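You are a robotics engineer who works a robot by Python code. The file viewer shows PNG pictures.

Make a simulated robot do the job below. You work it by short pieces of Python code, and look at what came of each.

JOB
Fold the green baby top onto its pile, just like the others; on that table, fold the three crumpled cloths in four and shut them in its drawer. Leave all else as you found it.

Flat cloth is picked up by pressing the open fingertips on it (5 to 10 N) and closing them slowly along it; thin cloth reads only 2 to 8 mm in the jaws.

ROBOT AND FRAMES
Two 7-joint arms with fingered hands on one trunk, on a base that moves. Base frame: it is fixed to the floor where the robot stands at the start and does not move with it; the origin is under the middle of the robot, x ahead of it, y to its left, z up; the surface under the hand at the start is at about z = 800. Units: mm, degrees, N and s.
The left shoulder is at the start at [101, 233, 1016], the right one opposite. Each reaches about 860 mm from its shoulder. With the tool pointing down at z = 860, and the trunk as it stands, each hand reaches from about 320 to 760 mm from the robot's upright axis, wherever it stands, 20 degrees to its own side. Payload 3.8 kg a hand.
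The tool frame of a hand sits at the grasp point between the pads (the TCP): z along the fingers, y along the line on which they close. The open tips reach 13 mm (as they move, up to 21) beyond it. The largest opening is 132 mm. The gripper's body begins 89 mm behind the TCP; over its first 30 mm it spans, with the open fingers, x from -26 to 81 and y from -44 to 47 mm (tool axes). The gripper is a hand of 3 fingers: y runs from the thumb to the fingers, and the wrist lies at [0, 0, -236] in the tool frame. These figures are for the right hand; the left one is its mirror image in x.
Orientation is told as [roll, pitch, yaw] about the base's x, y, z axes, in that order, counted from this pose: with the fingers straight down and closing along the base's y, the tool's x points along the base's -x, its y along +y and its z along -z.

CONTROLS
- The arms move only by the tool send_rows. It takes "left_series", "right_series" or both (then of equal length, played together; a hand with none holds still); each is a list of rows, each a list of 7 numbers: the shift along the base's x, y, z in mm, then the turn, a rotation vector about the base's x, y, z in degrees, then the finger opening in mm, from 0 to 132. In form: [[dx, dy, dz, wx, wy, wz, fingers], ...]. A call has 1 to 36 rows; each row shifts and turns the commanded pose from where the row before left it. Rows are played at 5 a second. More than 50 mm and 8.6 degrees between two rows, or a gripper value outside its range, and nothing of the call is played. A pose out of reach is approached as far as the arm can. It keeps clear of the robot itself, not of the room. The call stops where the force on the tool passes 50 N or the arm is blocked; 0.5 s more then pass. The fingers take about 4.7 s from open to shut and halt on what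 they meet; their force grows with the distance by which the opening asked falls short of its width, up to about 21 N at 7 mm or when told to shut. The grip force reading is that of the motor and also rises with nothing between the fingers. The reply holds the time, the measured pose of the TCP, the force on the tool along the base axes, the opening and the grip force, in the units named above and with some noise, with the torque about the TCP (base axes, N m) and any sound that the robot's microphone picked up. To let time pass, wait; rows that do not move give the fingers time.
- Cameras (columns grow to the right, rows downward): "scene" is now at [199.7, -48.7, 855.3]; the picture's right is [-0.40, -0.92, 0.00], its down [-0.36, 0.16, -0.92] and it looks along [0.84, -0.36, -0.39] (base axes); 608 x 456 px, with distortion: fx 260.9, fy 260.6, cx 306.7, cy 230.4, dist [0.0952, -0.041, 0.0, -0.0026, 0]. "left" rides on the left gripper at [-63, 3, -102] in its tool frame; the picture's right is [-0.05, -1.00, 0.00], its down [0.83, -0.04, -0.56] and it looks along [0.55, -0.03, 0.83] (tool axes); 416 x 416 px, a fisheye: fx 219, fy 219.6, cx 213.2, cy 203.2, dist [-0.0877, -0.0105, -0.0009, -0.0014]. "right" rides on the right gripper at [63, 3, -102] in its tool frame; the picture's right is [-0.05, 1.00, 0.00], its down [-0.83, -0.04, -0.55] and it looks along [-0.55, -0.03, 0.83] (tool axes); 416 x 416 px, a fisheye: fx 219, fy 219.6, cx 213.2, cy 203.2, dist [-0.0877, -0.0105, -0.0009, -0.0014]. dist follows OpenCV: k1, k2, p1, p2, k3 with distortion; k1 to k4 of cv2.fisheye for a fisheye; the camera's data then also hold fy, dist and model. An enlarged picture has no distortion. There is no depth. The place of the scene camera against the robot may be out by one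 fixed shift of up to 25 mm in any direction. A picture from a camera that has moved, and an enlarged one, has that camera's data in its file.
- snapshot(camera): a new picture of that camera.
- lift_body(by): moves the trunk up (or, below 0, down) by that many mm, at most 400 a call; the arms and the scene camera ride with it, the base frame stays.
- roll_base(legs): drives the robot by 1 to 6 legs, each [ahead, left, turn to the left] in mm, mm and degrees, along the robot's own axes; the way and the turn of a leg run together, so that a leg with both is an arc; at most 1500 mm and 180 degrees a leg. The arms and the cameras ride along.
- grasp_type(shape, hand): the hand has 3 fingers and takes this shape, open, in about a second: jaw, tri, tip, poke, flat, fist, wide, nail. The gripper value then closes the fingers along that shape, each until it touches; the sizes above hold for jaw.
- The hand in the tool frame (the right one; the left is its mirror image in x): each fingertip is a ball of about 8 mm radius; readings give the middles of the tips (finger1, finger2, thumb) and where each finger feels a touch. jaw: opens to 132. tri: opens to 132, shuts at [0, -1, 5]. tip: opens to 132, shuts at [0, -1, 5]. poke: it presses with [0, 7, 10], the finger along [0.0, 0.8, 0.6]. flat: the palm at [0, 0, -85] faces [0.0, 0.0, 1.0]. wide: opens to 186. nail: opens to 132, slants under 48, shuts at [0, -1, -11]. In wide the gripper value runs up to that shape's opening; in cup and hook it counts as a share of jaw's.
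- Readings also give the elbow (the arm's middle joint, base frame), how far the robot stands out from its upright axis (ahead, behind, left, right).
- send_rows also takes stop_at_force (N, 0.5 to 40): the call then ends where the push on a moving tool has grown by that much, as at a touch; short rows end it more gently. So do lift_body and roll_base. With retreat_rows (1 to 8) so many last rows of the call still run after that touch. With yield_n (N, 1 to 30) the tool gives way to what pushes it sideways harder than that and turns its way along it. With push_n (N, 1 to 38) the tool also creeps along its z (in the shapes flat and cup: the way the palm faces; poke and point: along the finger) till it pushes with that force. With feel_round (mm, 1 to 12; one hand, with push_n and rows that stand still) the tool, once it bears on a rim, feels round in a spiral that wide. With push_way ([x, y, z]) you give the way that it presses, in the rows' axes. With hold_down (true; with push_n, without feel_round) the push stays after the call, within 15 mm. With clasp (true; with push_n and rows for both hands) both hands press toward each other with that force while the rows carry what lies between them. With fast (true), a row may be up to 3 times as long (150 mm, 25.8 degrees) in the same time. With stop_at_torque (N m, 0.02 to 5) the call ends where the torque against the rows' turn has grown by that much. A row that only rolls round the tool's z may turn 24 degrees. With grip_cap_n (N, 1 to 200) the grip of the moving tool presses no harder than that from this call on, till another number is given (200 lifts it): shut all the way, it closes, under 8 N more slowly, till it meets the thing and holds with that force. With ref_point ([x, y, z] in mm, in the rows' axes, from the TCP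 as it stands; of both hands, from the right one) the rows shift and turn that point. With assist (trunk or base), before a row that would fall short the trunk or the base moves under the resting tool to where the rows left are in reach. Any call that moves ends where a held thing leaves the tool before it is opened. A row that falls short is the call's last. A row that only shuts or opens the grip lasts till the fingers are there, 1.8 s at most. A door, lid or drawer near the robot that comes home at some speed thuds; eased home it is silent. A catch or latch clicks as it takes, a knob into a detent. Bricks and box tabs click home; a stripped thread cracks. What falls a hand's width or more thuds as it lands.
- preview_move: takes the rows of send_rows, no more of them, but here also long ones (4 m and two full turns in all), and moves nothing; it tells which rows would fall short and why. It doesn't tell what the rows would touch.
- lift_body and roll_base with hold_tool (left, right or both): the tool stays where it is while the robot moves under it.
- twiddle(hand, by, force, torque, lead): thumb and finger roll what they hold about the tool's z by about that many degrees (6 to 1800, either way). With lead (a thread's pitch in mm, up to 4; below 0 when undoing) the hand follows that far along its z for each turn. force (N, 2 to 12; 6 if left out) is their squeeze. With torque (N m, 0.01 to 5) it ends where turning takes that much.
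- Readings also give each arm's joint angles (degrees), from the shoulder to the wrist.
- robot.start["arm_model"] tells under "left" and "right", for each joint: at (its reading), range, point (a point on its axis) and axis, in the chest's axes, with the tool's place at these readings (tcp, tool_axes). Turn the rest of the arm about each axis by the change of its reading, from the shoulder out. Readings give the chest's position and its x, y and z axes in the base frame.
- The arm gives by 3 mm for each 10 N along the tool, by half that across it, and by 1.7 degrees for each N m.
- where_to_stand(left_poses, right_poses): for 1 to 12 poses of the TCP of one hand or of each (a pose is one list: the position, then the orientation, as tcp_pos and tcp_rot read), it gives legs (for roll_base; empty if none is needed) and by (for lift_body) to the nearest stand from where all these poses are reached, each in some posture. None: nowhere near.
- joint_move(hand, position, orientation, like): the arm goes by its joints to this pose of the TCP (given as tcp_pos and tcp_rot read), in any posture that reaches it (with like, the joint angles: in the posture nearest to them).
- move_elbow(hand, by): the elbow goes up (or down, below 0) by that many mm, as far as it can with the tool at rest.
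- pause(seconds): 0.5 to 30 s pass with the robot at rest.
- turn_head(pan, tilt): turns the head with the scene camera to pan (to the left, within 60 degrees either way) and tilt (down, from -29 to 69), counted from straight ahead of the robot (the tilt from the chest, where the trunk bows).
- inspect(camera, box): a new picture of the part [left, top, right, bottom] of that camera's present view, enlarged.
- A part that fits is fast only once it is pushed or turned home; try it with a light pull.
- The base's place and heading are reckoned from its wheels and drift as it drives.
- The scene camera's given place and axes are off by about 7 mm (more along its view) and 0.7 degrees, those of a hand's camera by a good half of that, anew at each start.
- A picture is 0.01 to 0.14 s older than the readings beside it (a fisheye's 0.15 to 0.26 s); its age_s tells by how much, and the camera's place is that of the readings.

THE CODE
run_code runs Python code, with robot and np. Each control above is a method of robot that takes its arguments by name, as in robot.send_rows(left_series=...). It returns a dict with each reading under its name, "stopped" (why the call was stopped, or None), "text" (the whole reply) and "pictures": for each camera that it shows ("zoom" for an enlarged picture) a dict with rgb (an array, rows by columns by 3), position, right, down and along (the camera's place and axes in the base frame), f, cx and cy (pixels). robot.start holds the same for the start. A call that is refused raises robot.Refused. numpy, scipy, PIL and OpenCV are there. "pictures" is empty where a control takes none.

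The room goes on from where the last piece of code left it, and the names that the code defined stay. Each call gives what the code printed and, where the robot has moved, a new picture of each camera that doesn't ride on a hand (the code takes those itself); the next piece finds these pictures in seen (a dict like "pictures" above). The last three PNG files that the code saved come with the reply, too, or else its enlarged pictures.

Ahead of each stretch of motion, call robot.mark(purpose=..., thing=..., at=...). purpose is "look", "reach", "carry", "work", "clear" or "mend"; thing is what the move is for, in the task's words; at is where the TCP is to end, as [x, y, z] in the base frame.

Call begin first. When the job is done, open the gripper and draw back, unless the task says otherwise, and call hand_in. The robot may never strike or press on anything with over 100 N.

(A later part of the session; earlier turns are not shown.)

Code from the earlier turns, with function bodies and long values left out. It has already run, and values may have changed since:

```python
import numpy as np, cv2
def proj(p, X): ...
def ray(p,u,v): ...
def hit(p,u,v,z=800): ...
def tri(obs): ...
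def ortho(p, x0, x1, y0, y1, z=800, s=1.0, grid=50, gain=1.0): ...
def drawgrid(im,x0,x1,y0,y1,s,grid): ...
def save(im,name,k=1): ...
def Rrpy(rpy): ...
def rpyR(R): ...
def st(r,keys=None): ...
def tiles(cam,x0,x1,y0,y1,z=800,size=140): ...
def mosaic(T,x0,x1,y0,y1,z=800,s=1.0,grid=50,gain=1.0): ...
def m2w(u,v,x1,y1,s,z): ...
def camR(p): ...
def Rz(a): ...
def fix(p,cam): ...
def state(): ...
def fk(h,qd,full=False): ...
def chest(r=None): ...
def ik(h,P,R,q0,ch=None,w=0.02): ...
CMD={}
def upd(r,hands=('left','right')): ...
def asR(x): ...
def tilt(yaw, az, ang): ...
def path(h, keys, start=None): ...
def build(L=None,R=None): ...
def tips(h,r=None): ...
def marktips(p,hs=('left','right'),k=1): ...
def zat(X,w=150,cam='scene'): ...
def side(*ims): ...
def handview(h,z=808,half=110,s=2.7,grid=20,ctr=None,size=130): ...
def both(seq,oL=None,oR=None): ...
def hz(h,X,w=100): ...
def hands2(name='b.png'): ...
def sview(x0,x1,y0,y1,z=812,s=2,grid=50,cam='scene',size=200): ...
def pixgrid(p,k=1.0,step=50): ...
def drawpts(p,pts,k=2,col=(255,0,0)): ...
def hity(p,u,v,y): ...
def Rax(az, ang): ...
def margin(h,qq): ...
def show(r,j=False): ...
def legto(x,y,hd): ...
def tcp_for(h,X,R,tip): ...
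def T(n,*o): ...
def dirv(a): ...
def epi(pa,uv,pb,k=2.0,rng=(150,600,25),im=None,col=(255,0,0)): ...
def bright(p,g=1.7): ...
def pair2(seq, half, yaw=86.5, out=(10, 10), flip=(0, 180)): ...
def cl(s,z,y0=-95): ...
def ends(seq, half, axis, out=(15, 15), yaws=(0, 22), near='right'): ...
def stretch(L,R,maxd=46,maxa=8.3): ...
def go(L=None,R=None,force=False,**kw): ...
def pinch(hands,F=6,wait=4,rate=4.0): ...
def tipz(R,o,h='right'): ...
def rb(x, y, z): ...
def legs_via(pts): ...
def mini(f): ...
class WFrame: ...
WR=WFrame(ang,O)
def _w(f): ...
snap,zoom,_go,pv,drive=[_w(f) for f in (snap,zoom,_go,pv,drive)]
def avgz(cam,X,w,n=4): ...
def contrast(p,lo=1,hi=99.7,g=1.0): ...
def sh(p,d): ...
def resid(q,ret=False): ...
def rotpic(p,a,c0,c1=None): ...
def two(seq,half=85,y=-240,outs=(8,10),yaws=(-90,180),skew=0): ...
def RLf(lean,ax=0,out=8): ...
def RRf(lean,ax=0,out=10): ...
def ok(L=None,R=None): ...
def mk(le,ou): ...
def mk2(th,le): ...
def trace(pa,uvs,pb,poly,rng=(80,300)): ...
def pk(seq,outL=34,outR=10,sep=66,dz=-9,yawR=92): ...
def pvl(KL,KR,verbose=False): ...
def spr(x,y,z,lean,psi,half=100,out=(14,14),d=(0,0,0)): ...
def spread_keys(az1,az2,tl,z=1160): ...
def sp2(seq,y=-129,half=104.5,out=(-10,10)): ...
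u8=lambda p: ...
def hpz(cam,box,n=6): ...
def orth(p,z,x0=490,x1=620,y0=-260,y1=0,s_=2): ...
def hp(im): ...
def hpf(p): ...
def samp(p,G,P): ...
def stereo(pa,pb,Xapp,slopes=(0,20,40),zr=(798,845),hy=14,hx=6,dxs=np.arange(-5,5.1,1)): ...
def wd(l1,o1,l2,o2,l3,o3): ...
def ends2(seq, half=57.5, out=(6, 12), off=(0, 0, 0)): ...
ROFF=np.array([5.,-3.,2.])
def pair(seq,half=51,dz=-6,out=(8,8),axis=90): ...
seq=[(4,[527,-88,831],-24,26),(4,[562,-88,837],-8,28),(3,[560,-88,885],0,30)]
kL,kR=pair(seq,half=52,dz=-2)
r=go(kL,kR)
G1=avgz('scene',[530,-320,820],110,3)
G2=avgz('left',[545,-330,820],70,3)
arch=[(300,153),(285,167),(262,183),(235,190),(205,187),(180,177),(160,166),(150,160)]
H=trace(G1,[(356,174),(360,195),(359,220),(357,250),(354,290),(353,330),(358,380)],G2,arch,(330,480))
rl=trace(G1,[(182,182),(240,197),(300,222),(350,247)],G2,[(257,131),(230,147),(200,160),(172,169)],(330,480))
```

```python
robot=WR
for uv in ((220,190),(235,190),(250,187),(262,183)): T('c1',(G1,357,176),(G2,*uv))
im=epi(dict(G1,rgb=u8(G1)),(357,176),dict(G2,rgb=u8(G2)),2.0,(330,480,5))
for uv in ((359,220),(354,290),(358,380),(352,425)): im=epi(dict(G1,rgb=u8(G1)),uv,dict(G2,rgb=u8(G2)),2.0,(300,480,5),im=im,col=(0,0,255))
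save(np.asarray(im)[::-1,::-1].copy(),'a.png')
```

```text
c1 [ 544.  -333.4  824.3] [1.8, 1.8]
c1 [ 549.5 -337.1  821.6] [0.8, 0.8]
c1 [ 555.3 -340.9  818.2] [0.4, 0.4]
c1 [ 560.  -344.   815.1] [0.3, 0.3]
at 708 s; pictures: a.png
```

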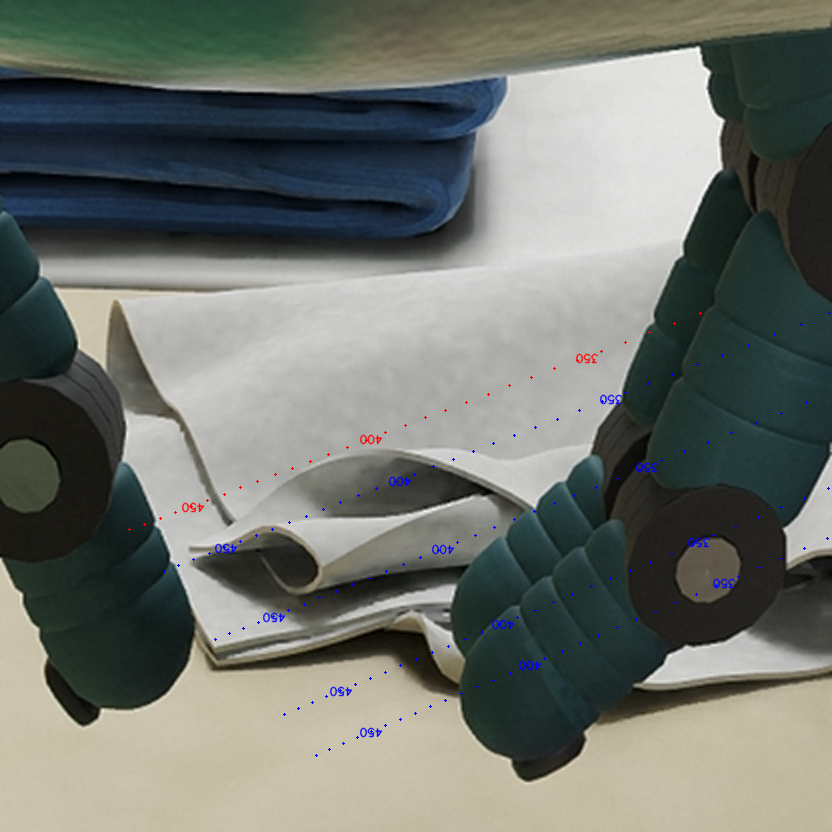

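```python
robot=WR
c1=T('c1',(G1,217,148),(G2,320,141))
WR.mark('mend','grey cloth',[552,-326,881])
r=drive([legto(30,-300,0)])
G3=avgz('scene',[545,-320,815],90,3); G4=avgz('right',[550,-320,815],130,3); G5=avgz('left',[550,-320,815],100,3)
save(pixgrid(dict(G3,rgb=u8(G3)),1.8),'a.png'); save(side(pixgrid(dict(G4,rgb=np.clip(G4['rgb']*1.4,0,255).astype(np.uint8)),2),pixgrid(dict(G5,rgb=u8(G5)),2)),'b.png')
```

```text
c1 [ 582.4 -318.1  808.8] [0.2, 0.2]
L pos [562.6, -200.9, 886.6] rot [0.0, 8.0, 90.0] F [-0.7, 0.1, -1.0] open 28.3 grip 0.1 
R pos [556.9, -327.9, 881.4] rot [0.0, -8.0, 90.0] F [-0.1, 0.1, 0.0] open 28.3 grip 0.1 
   ['stops so far: 1']
base [31.7, -304.4, -0.4] [590.0, 280.0, 390.0, 340.0]
at 710 s; pictures: scene, a.png, b.png
```

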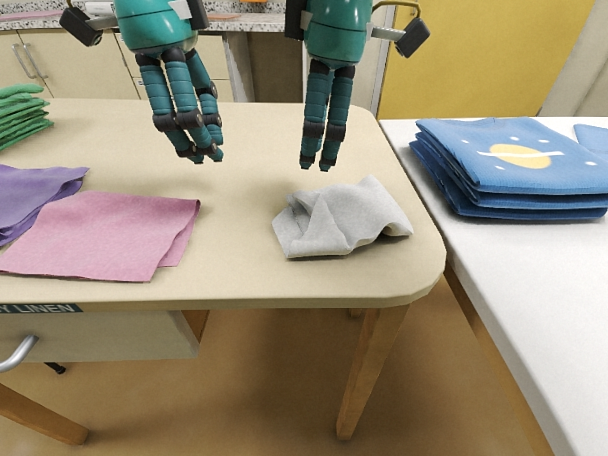

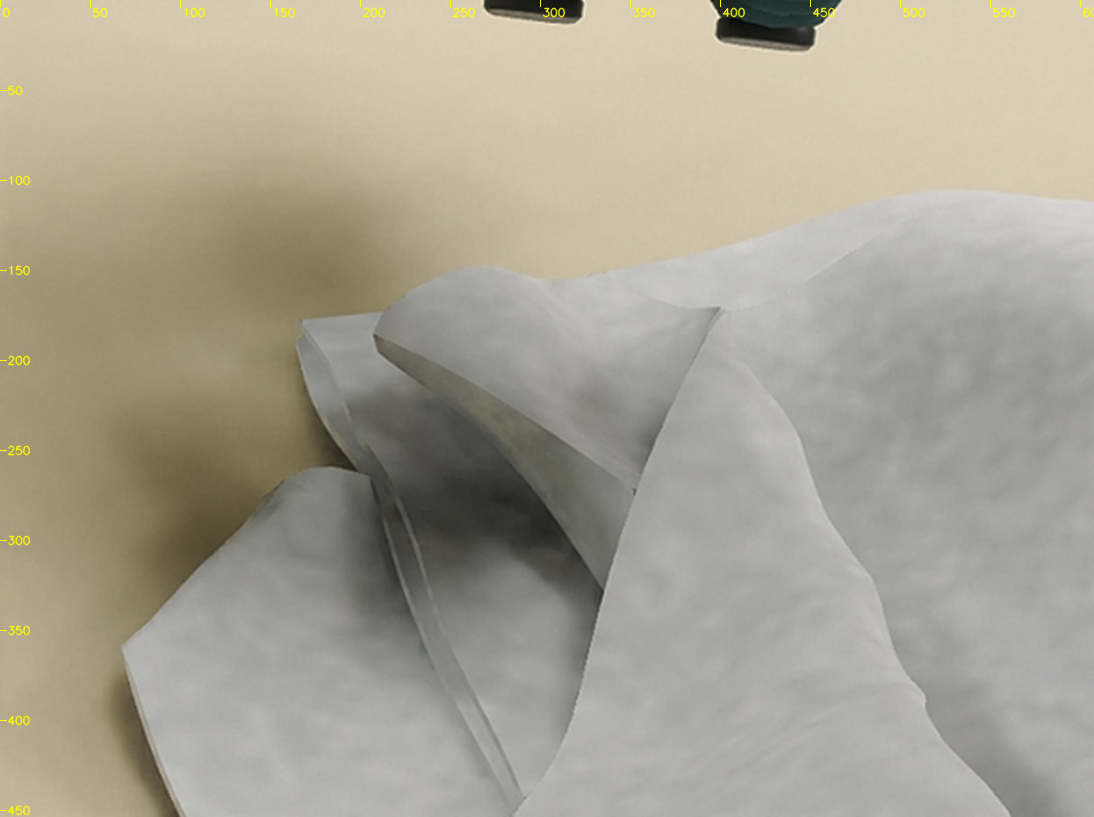

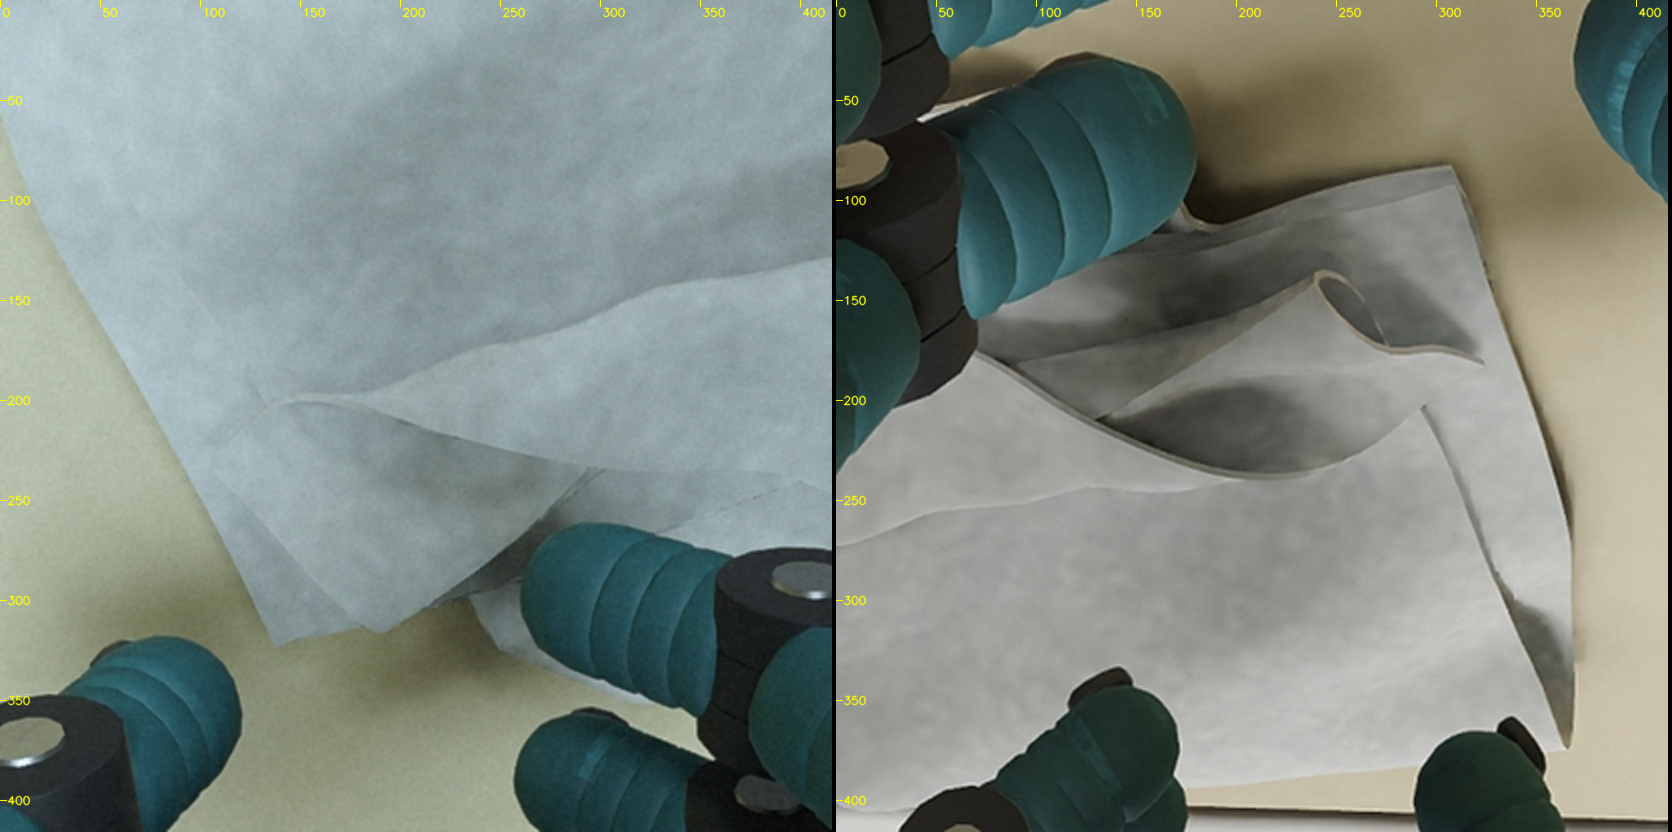

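```python
robot=WR
G4s=sh(G4,ROFF)
c1=T('c1',(G4s,103,228),(G5,323,181)); T('roll end',(G4s,190,316),(G5,241,139),(G3,208,186)); T('inner c',(G4s,138,322),(G5,310,92),(G3,168,177))
hem=trace(G4s,[(115,220),(130,207),(145,199),(165,200),(185,205),(210,214),(250,226),(300,234),(350,237)],G5,[(323,181),(295,203),(270,221),(245,234),(215,238),(185,233),(155,221),(125,207),(95,190),(70,176)],(120,220)); print(hem.round(0))
rl=trace(G4s,[(190,316),(220,298),(250,275),(275,252),(295,235)],G5,[(241,139),(200,165),(165,188),(132,209)],(120,220)); print(rl.round(0))
v=ortho(G4s,500,620,-390,-270,z=812,s=7,grid=20,gain=1.0); v=np.asarray(v).astype(float); 
g=dict(G4s,rgb=np.clip((G4s['rgb']-70)*3.2,0,255).astype(np.uint8)); save(np.asarray(ortho(g,500,620,-390,-270,z=812,s=7,grid=20)),'a.png')
```

```text
c1 [ 584.2 -323.3  805.1] [1.5, 1.5]
roll end [ 558.4 -297.1  815.6] [2.2, 2.4, 2.6]
inner c [ 577.5 -287.7  804.8] [1.6, 2.2, 2.2]
[[ 582. -325.  804.]
 [ 576. -330.  807.]
 [ 571. -334.  809.]
 [ 565. -335.  814.]
 [ 559. -335.  817.]
 [ 553. -333.  821.]
 [ 541. -330.  823.]
 [ 526. -325.  820.]
 [ 510. -319.  813.]]
[[ 560. -295.  816.]
 [ 550. -301.  816.]
 [ 540. -310.  816.]
 [ 533. -318.  817.]
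 [ 527. -323.  816.]]
at 710 s; pictures: a.png
```

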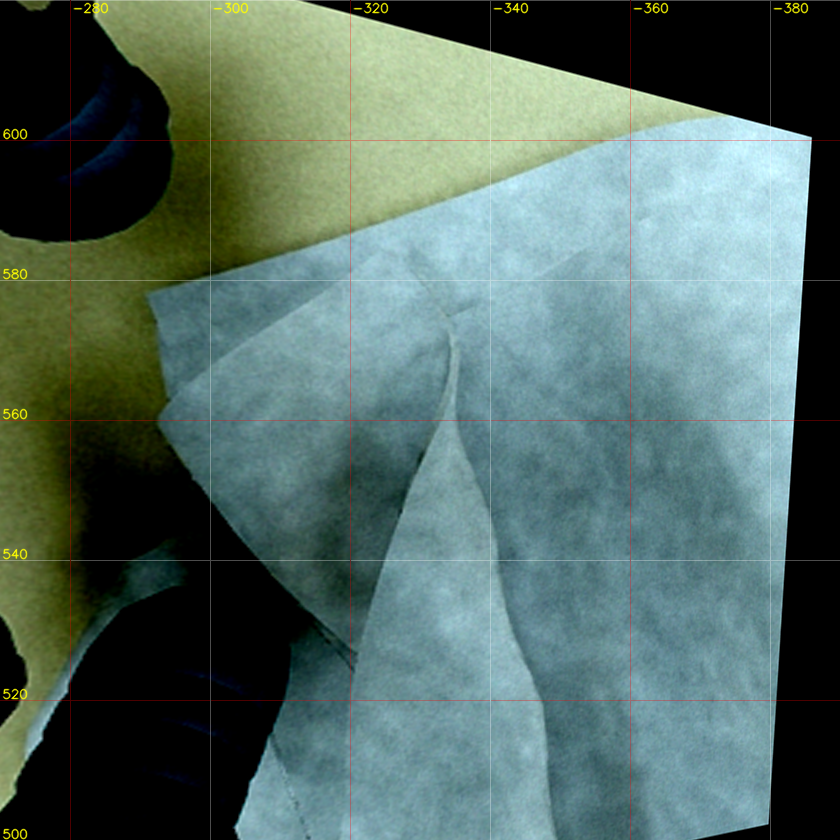

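```python
robot=WR
Rg=Rax(-90,4)@asR(0); print(tipz(Rg,15))
WR.mark('mend','grey cloth',[553,-327,818])
RW=Rax(-65,66)@asR(-65)
KL=[(9,[520,-150,960],Rax(-70,25)@asR(15),30),(11,[452,-150,1028],RW,32)]
KR=[(9,[555,-328,872],asR(40),18),(11,[553,-327,842],Rg,15)]
r=go(KL,KR); show(r,True)
G6=avgz('right',[558,-330,812],110,3); G7=avgz('scene',[558,-330,822],80,2)
g=dict(G6,rgb=np.clip((G6['rgb']-50)*2.4,0,255).astype(np.uint8))
save(pixgrid(g,2.2),'a.png'); save(drawpts(dict(G7,rgb=u8(G7)),[c1,*hem,*(tips('right')+ROFF)],1.6),'b.png')
```

```text
[[-12.   15.1  -6.1]
 [ 12.   15.1  -6.1]
 [  0.  -16.7  -2.8]]
L pos [452.7, -150.7, 1031.2] rot [0.0, -66.0, -65.0] F [-1.3, 0.1, -1.9] open 30.0 grip 0.1 
R pos [552.7, -328.4, 845.6] rot [-4.0, -0.0, 0.0] F [0.5, 0.4, 0.1] open 16.3 grip 0.0 
   ['stops so far: 1']
L pos [452.7, -150.7, 1031.2] rot [0.0, -66.0, -65.0] F [-1.3, 0.1, -1.9] open 30.0 grip 0.1 q [50, 91, -56, 127, -39, 16, -151]
R pos [552.7, -328.4, 845.6] rot [-4.0, -0.0, 0.0] F [0.5, 0.4, 0.1] open 16.3 grip 0.0 q [106, 19, -118, 64, 119, -60, -36]
   ['stops so far: 1']
at 716 s; pictures: scene, a.png, b.png
```

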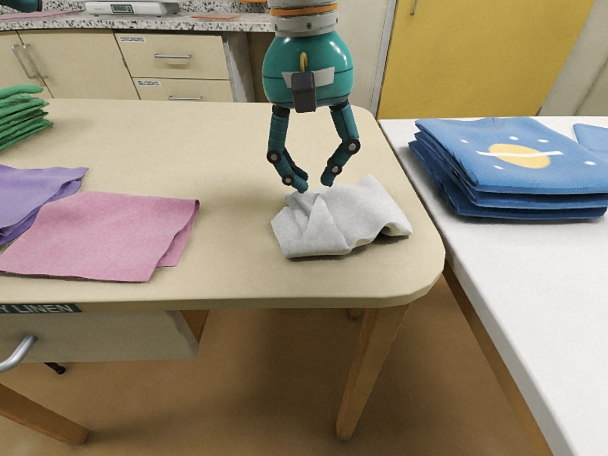

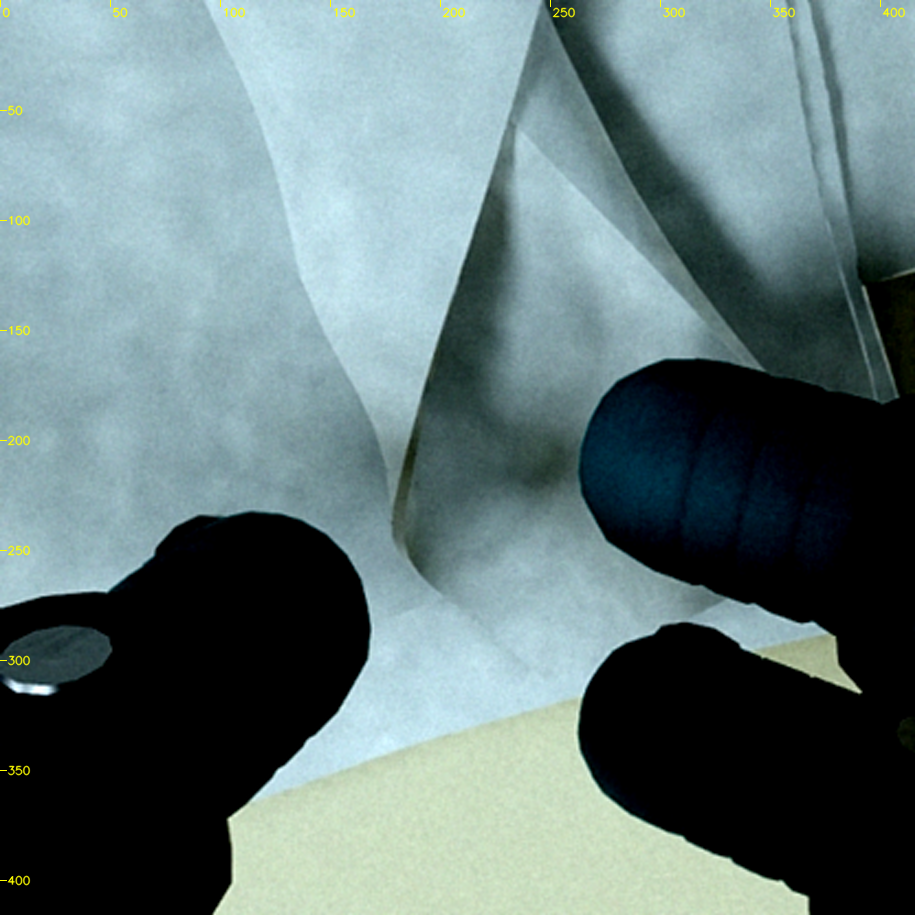

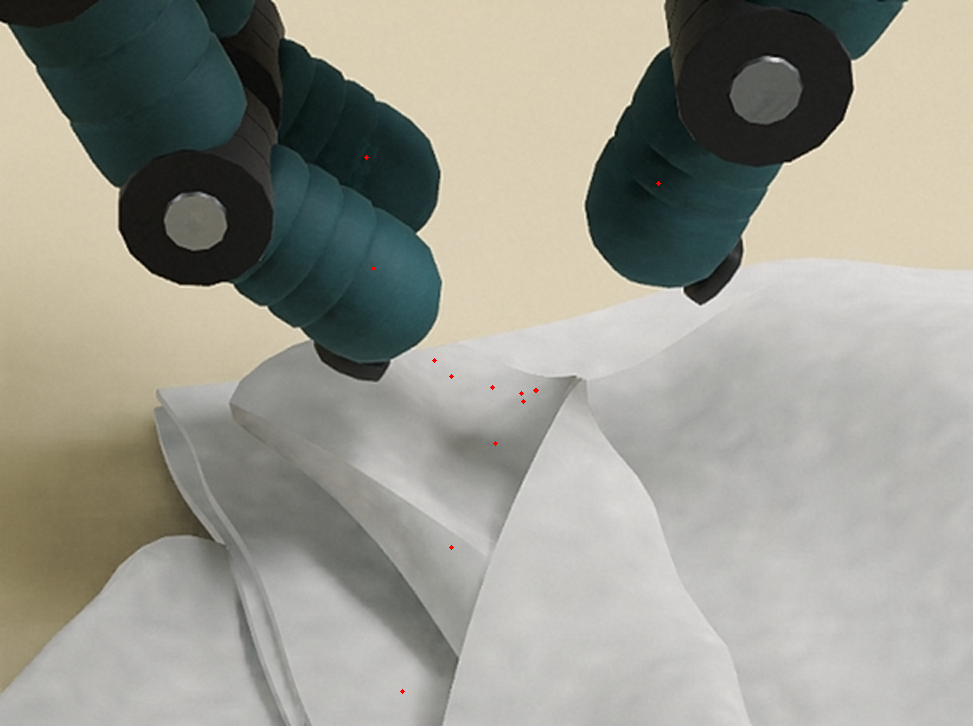

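```python
robot=WR
for uv,z_ in (((181,240),812),((181,240),817),((183,205),820),((200,145),822),((160,170),814),((243,307),806),((330,272),810)):
    print(uv,z_,hit(G6,*uv,z_).round(1))
T('wall',(sh(G6,ROFF),181,238),(G7,580/1.6,378/1.6))
print(tips('right').round(1))
```

```text
(181, 240) 812 [ 561.7 -335.9  812. ]
(181, 240) 817 [ 559.  -335.3  817. ]
(183, 205) 820 [ 550.2 -334.   820. ]
(200, 145) 822 [ 538.1 -330.1  822. ]
(160, 170) 814 [ 545.8 -338.6  814. ]
(243, 307) 806 [ 581.7 -324.1  806. ]
(330, 272) 810 [ 570.7 -305.9  810. ]
wall [ 566.  -339.5  814.5] [0.7, 0.7]
[[ 541.5 -313.3  839.7]
 [ 564.3 -312.4  839.9]
 [ 552.6 -344.2  843.4]]
at 716 s; pictures: none, as the robot has not moved
```

```python
robot=WR
r=go(None,[(4,[556,-331,827],Rg,15)])
r=go(None,[(6,None,None,None)],push_n=2.5,push_way=[0,0,-1])
P=CMD['right'][0].copy(); print(P)
r=go(None,[(5,P+[0,-6,0],None,0),(2,None,None,0)],push_n=2.5,push_way=[0,0,-1])
G7=avgz('scene',[558,-330,822],80,2); G6=avgz('right',[558,-335,815],120,2)
save(u8(G7),'a.png',1.6); save(np.clip((G6['rgb']-20)*1.8,0,255).astype(np.uint8),'b.png',2)
```

```text
L pos [452.9, -150.7, 1031.2] rot [0.0, -66.0, -65.0] F [-1.2, 0.1, -1.8] open 30.0 grip 0.0 
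R pos [556.3, -329.9, 827.4] rot [-4.0, -0.0, -0.0] F [-0.0, 0.2, 0.0] open 16.3 grip 0.1 
   ['stops so far: 1']
L pos [452.8, -150.7, 1031.2] rot [0.0, -66.0, -65.0] F [-1.1, 0.2, -1.8] open 30.0 grip 0.1 
R pos [556.1, -330.7, 821.2] rot [-4.0, -0.0, -0.0] F [-0.1, 0.1, 0.4] open 16.3 grip 0.0 
   ['stops so far: 1']
[ 556.1 -330.7  821.2]
L pos [452.7, -150.7, 1031.1] rot [0.0, -66.0, -65.0] F [-1.3, 0.2, -1.9] open 30.0 grip 0.0 
R pos [556.3, -336.5, 816.6] rot [-4.0, -0.0, -0.0] F [0.2, 1.0, 1.9] open 0.0 grip 20.7 
   ['stops so far: 1']
at 721 s; pictures: scene, a.png, b.png
```

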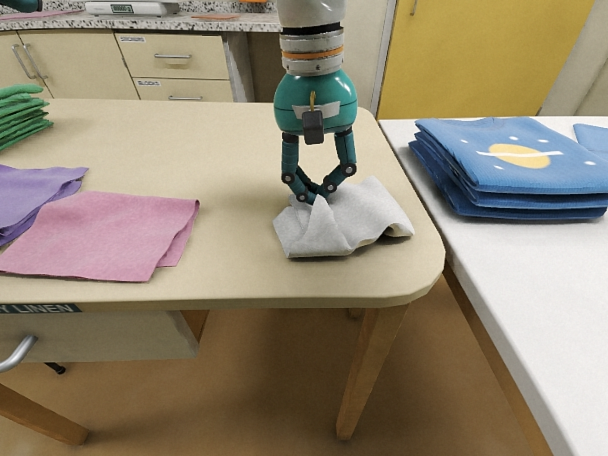

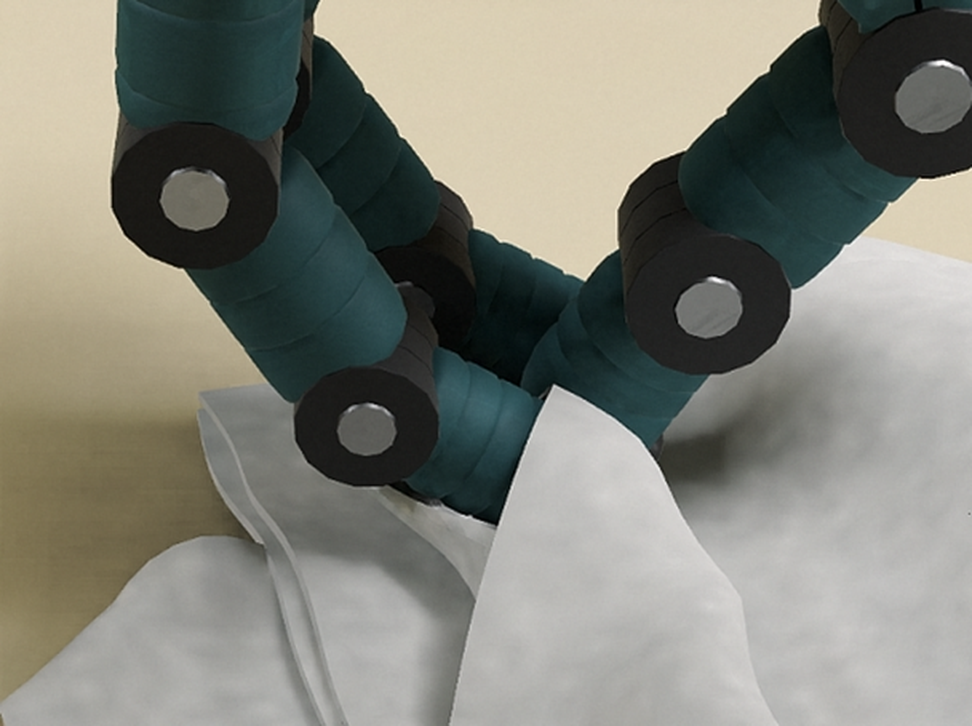

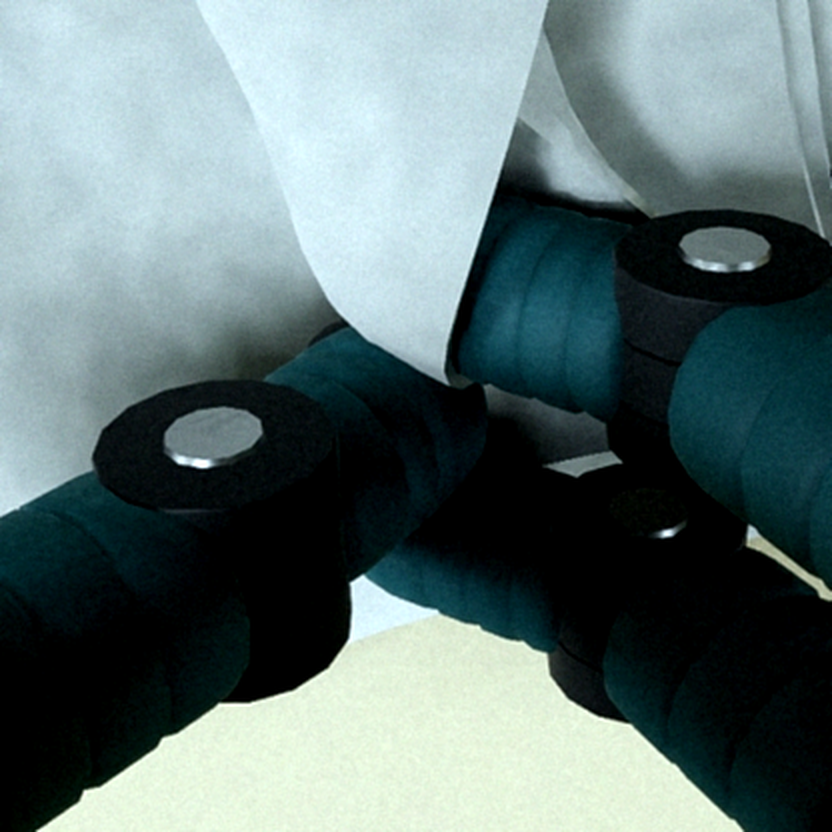

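```python
robot=WR
WR.mark('mend','grey cloth',[510,-335,1200])
r=go(None,[(3,[556,-336,835],None,0),(5,[548,-332,915],asR(15),0)])
G7=zat([545,-335,880],150); save(G7['rgb'],'a.png',1.6); hands2()
```

```text
L pos [452.6, -150.8, 1030.8] rot [0.0, -66.0, -65.0] F [-1.5, 0.0, -1.3] open 30.0 grip 0.1 
R pos [546.2, -331.6, 914.6] rot [0.0, -0.0, 15.0] F [-0.2, 0.4, 0.0] open 0.0 grip 21.6 
   ['stops so far: 1']
at 724 s; pictures: scene, a.png, b.png
```

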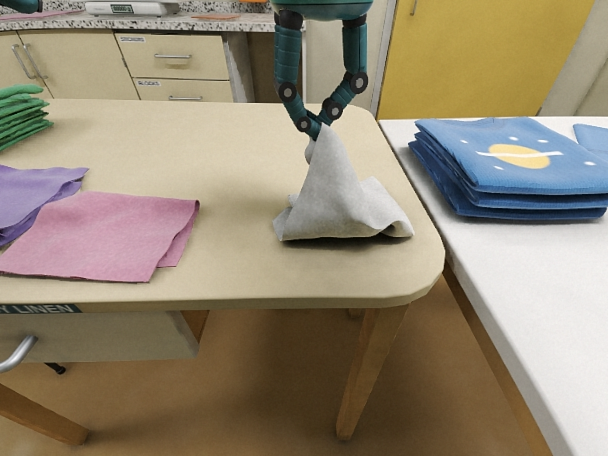

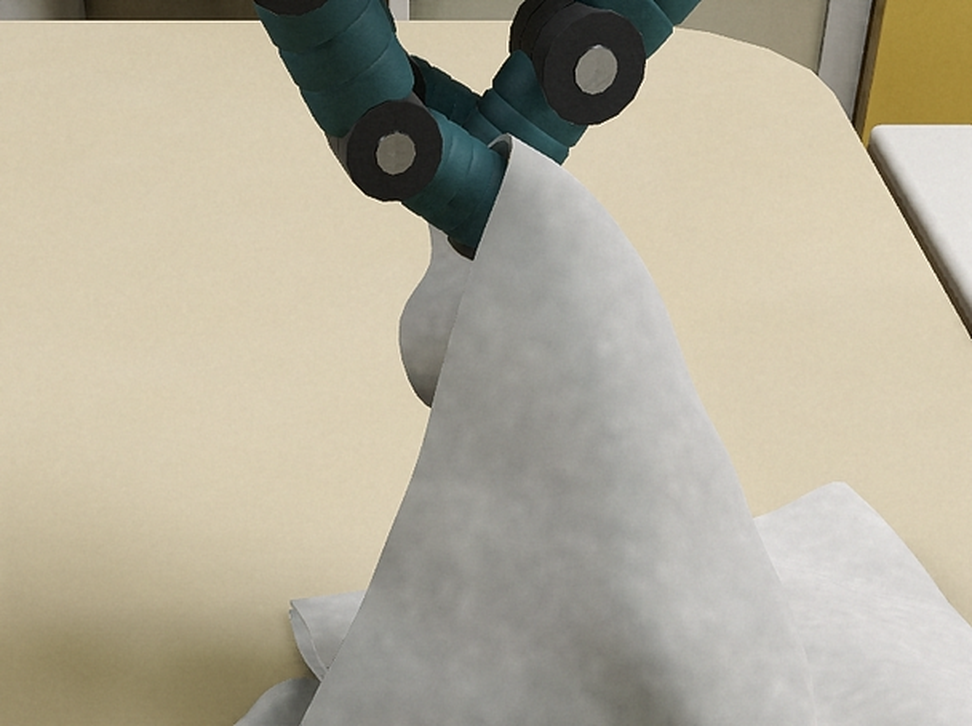

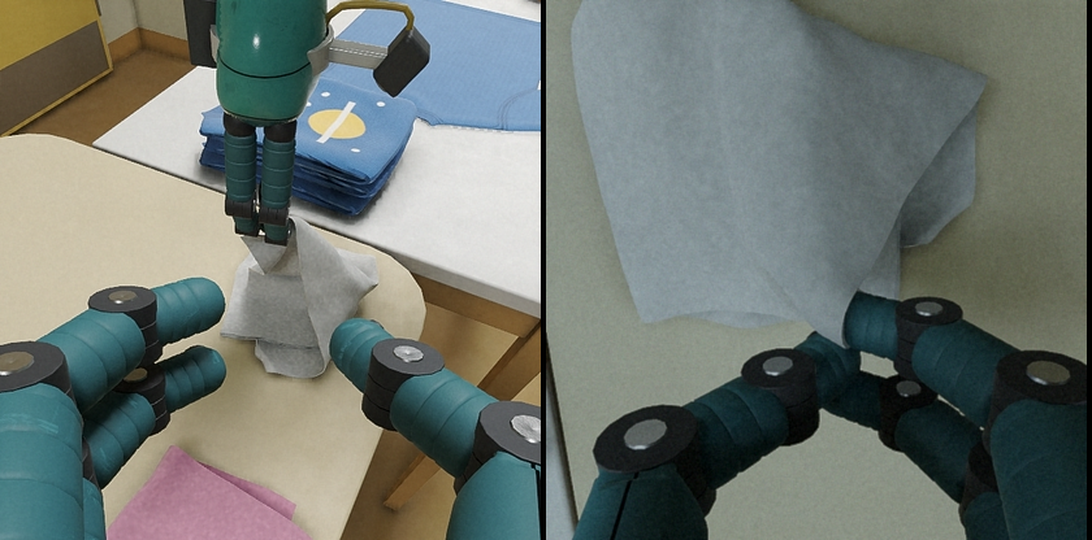

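```python
robot=WR
r=go(None,[(5,[530,-335,1040],asR(45),0),(8,[515,-335,1195],asR(105),0),(3,None,None,0)])
r=WR.turn_head(pan=0,tilt=15); upd(r)
s=snap('scene'); save(s['rgb'],'a.png',2); hands2()
```

```text
L pos [452.8, -150.7, 1031.2] rot [0.0, -66.0, -65.0] F [-1.2, 0.2, -1.3] open 30.0 grip 0.0 
R pos [516.3, -335.6, 1194.6] rot [0.0, 0.0, 105.0] F [0.1, 0.1, -0.3] open 0.0 grip 21.2 
   ['stops so far: 1']
at 732 s; pictures: scene, a.png, b.png
```

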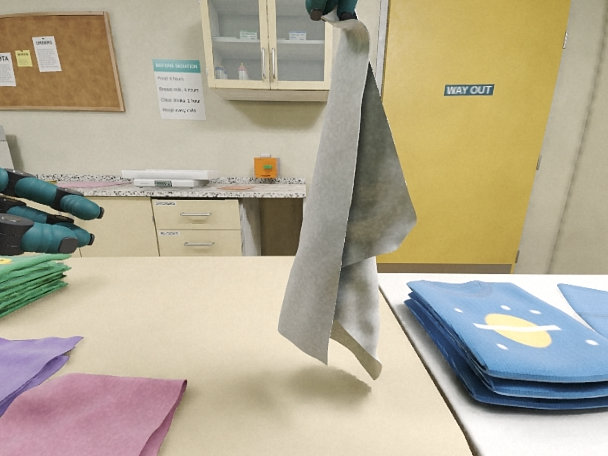

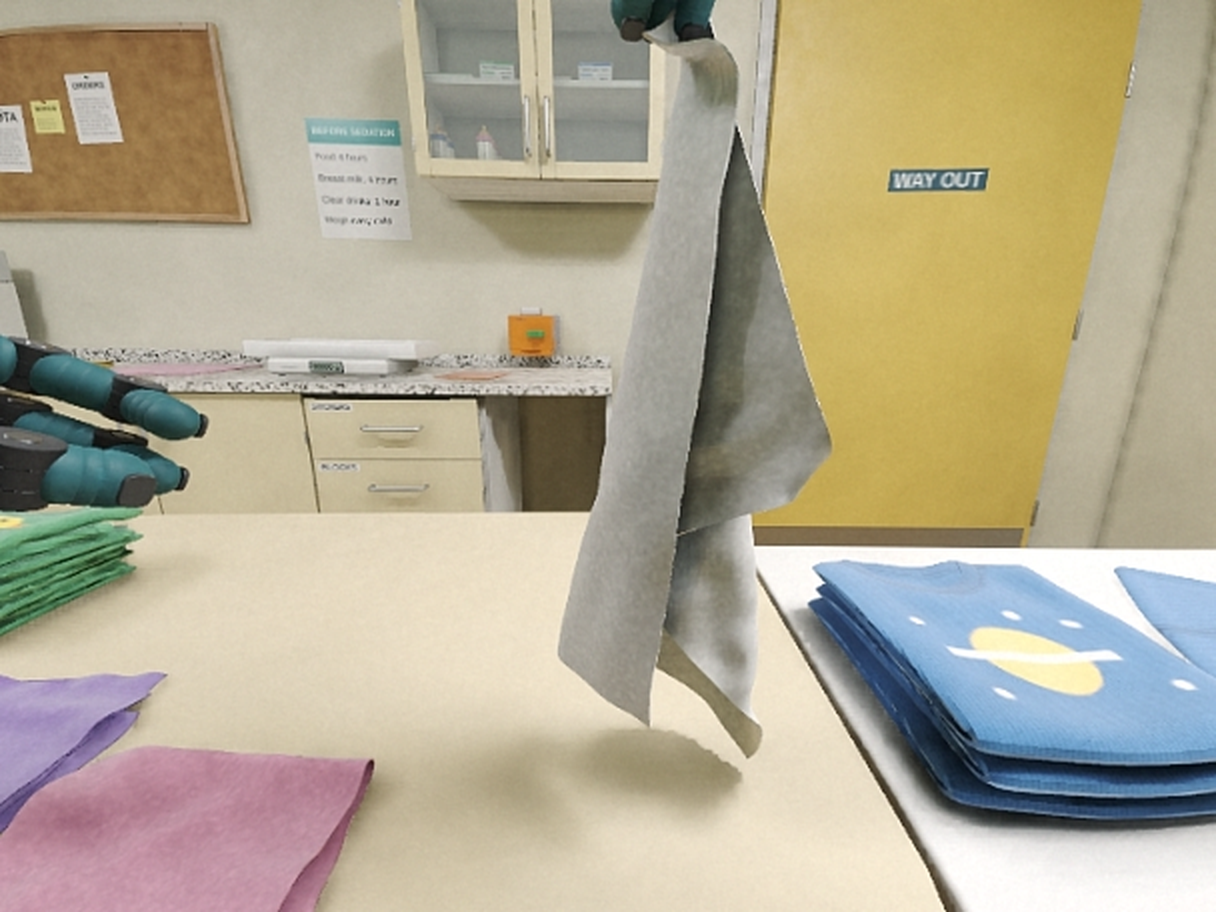

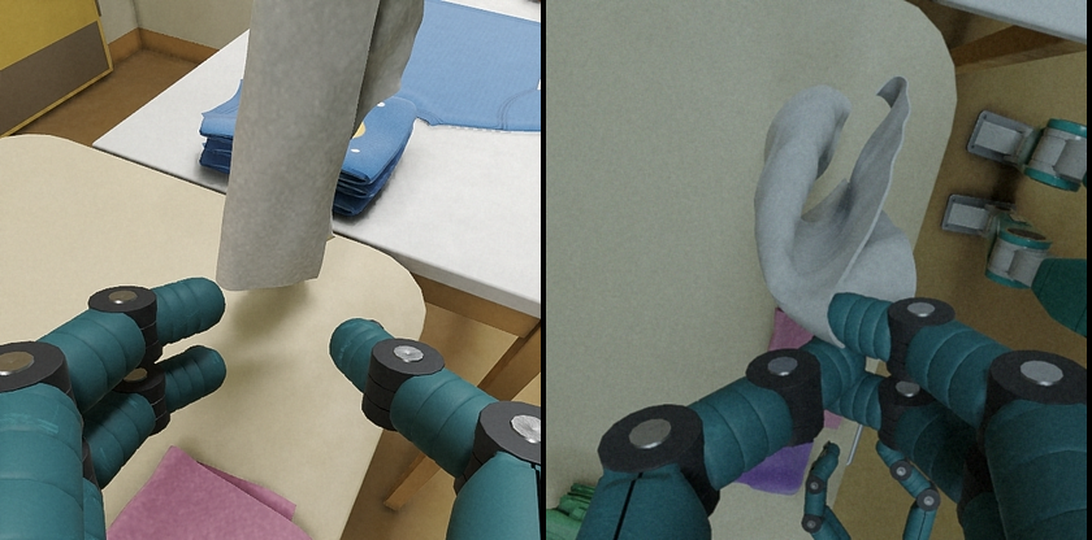

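```python
robot=WR
r=go(None,[(8,[505,-345,1192],asR(25),0),(10,[500,-360,1190],asR(-60),0),(4,None,None,0)]); show(r,True)
s=snap('scene'); save(s['rgb'],'a.png',2); hands2()
```

```text
L pos [452.8, -150.7, 1031.2] rot [0.0, -66.0, -65.0] F [-0.9, 0.1, -1.5] open 30.0 grip 0.1 
R pos [500.1, -360.2, 1190.7] rot [0.0, -0.0, -60.0] F [0.1, 0.2, 0.2] open 0.0 grip 21.3 
   ['stops so far: 1']
L pos [452.8, -150.7, 1031.2] rot [0.0, -66.0, -65.0] F [-0.9, 0.1, -1.5] open 30.0 grip 0.1 q [50, 91, -57, 127, -39, 16, -151]
R pos [500.1, -360.2, 1190.7] rot [0.0, -0.0, -60.0] F [0.1, 0.2, 0.2] open 0.0 grip 21.3 q [140, 40, -115, 76, 141, -84, 17]
   ['stops so far: 1']
at 739 s; pictures: scene, a.png, b.png
```

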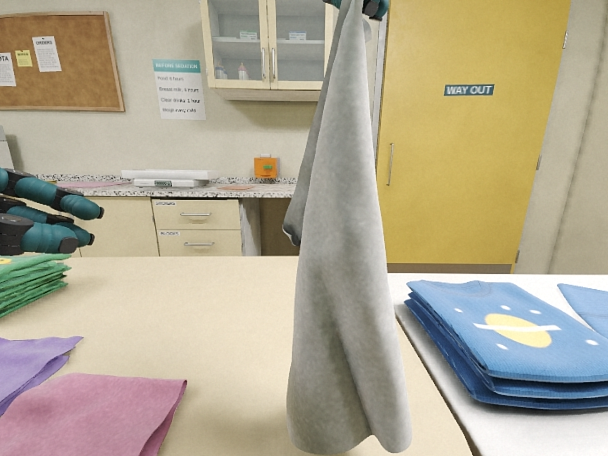

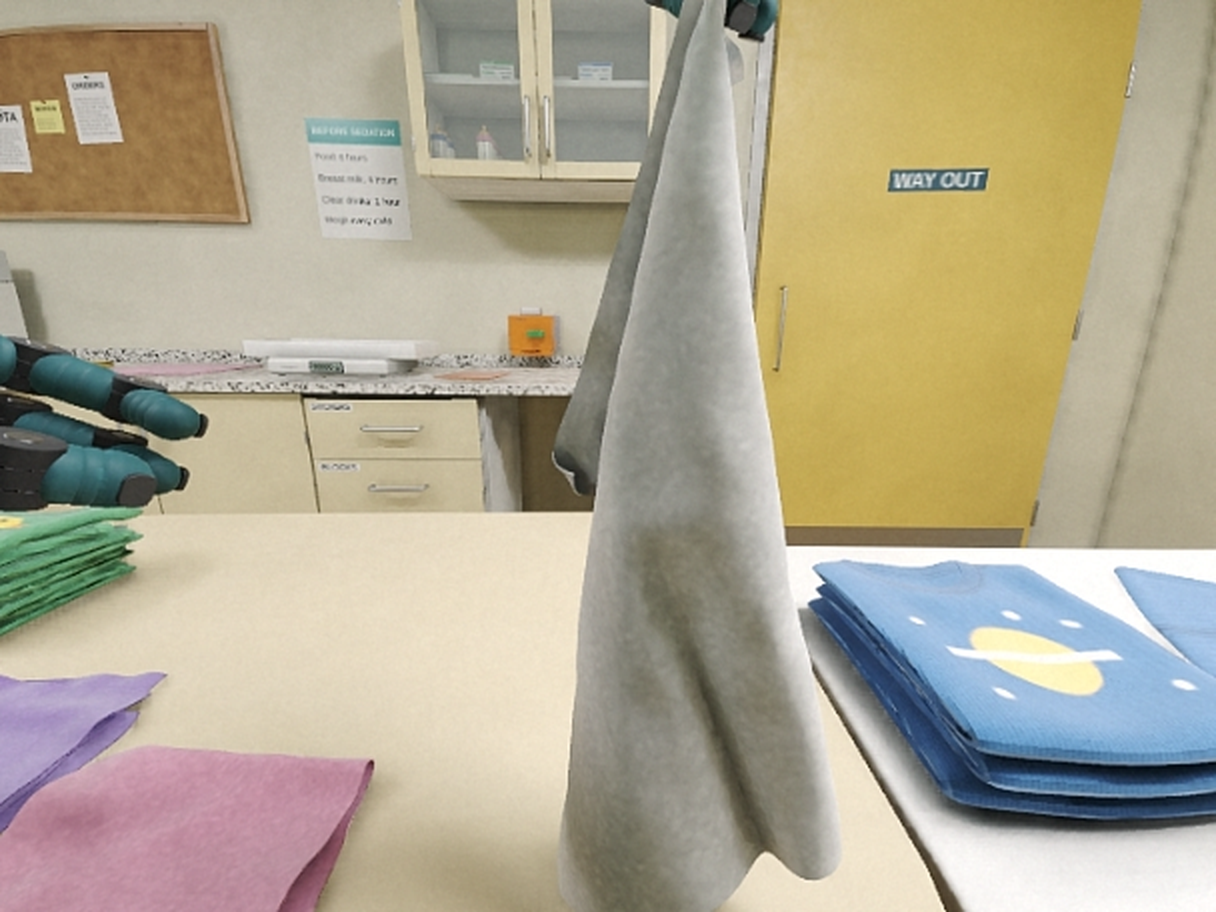

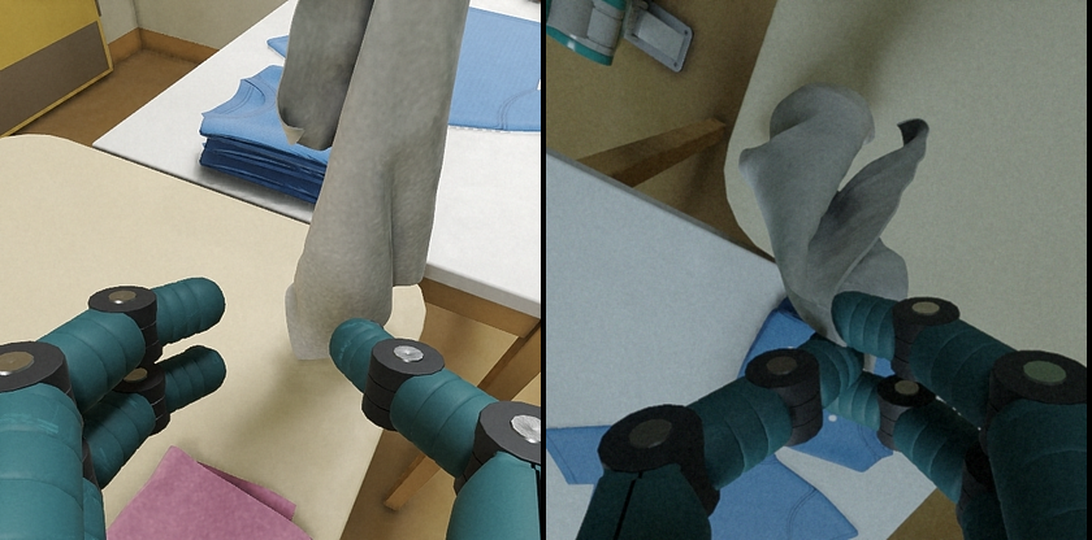

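```python
robot=WR
l=snap('left'); r0=snap('right')
Cc=T('c2',(s,281,230),(l,228,104))
S1=avgz('scene',Cc+[0,0,10],70,3); L1=avgz('left',Cc+[0,0,10],75,3); R1=avgz('right',Cc,70,3)
save(pixgrid(dict(S1,rgb=u8(S1)),1.6),'a.png'); save(side(pixgrid(dict(L1,rgb=u8(L1)),2),pixgrid(dict(R1,rgb=np.clip(R1['rgb']*2,0,255).astype(np.uint8)),2)),'b.png')
```

```text
c2 [ 503.1 -292.8 1009.2] [10.8, 10.8]
at 739 s; pictures: a.png, b.png
```

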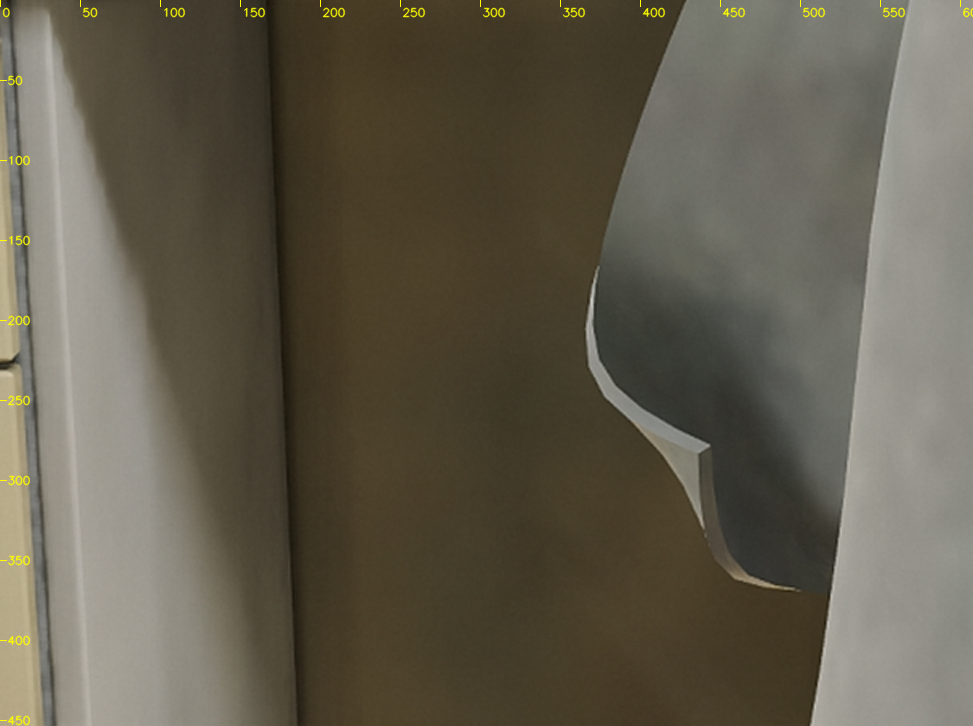

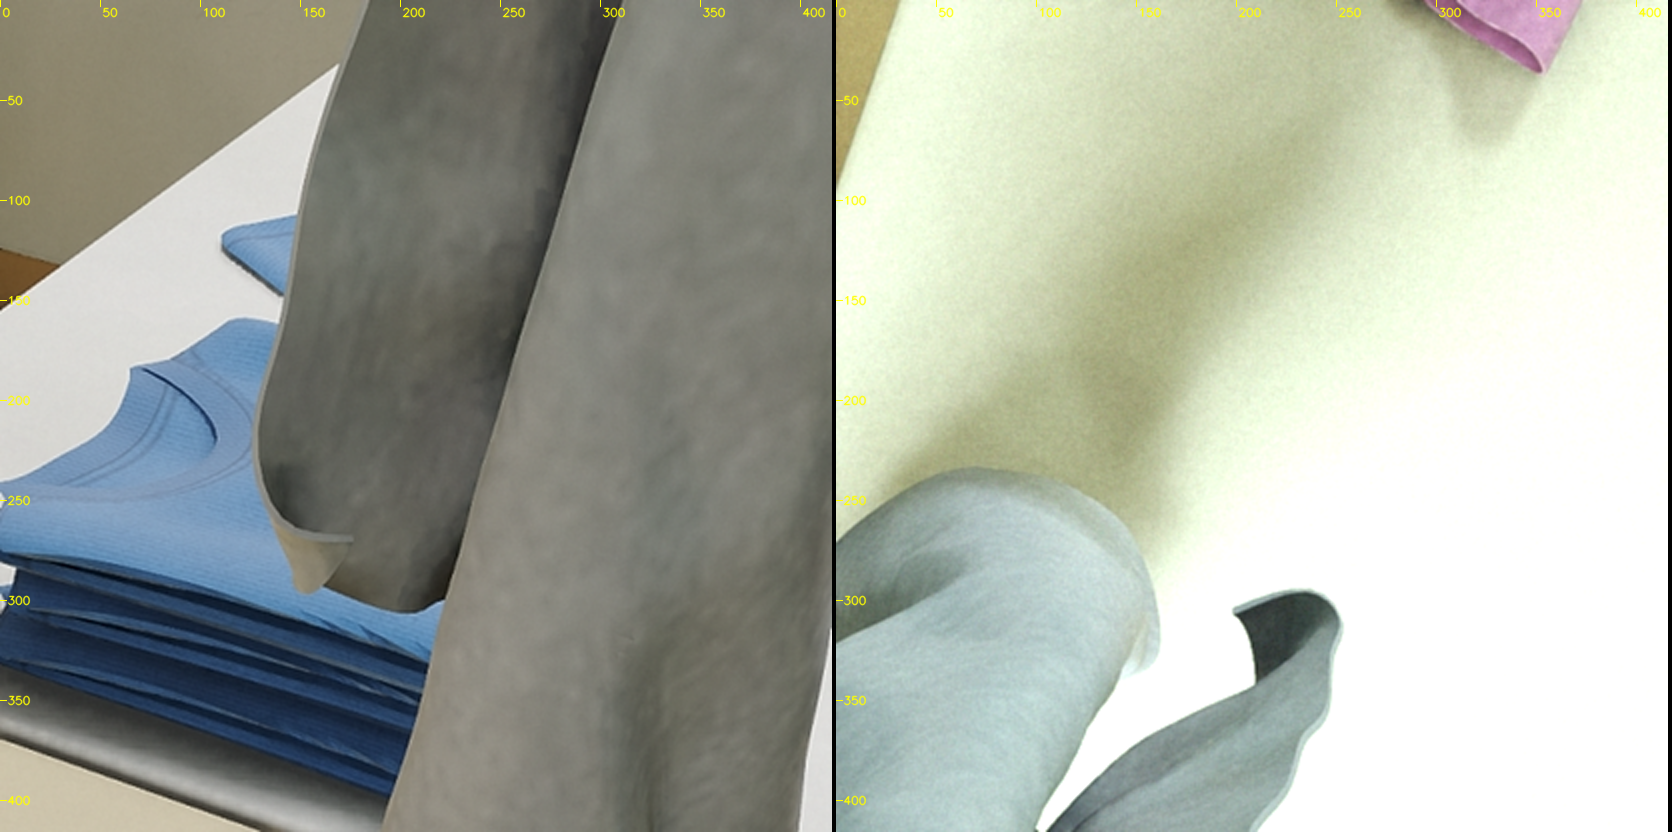

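```python
robot=WR
R1s=sh(R1,ROFF)
c2=T('c2',(S1,441,279),(L1,176,269)); T('c2 with R',(S1,441,279),(L1,176,269),(R1s,199,306))
Hs=trace(S1,[(410,264),(385,246),(371,225),(369,200),(377,160),(392,100),(410,45)],L1,[(176,269),(150,267),(136,255),(128,230),(129,200),(140,150),(152,95),(168,40),(183,0)],(200,350)); print(Hs.round(0))
Hl=trace(S1,[(441,305),(445,335),(460,360),(490,368),(518,369)],L1,[(176,269),(165,285),(155,297),(163,292),(180,300),(200,305),(222,300)],(200,350)); print(Hl.round(0))
T('low',(S1,458,360),(L1,153,296))
g=dict(R1s,rgb=np.clip(R1['rgb']*1.5,0,255).astype(np.uint8)); r0=sh(zat([505,-335,1020],130,'right'),ROFF)
save(np.asarray(ortho(r0,440,590,-420,-250,z=1010,s=5,grid=20)),'a.png')
```

```text
c2 [ 514.3 -305.6 1008.3] [2.4, 2.4]
c2 with R [ 517.2 -306.4 1007.6] [2.1, 3.8, 2.4]
[[ 527. -302. 1009.]
 [ 526. -299. 1011.]
 [ 526. -298. 1014.]
 [ 527. -297. 1017.]
 [ 528. -298. 1021.]
 [ 528. -300. 1028.]
 [ 527. -303. 1035.]]
[[ 515. -306. 1007.]
 [ 515. -307. 1004.]
 [ 517. -308. 1000.]
 [ 519. -312.  999.]
 [ 519. -315.  998.]]
low [ 522.1 -307.1  996.4] [2.2, 2.2]
at 739 s; pictures: a.png
```

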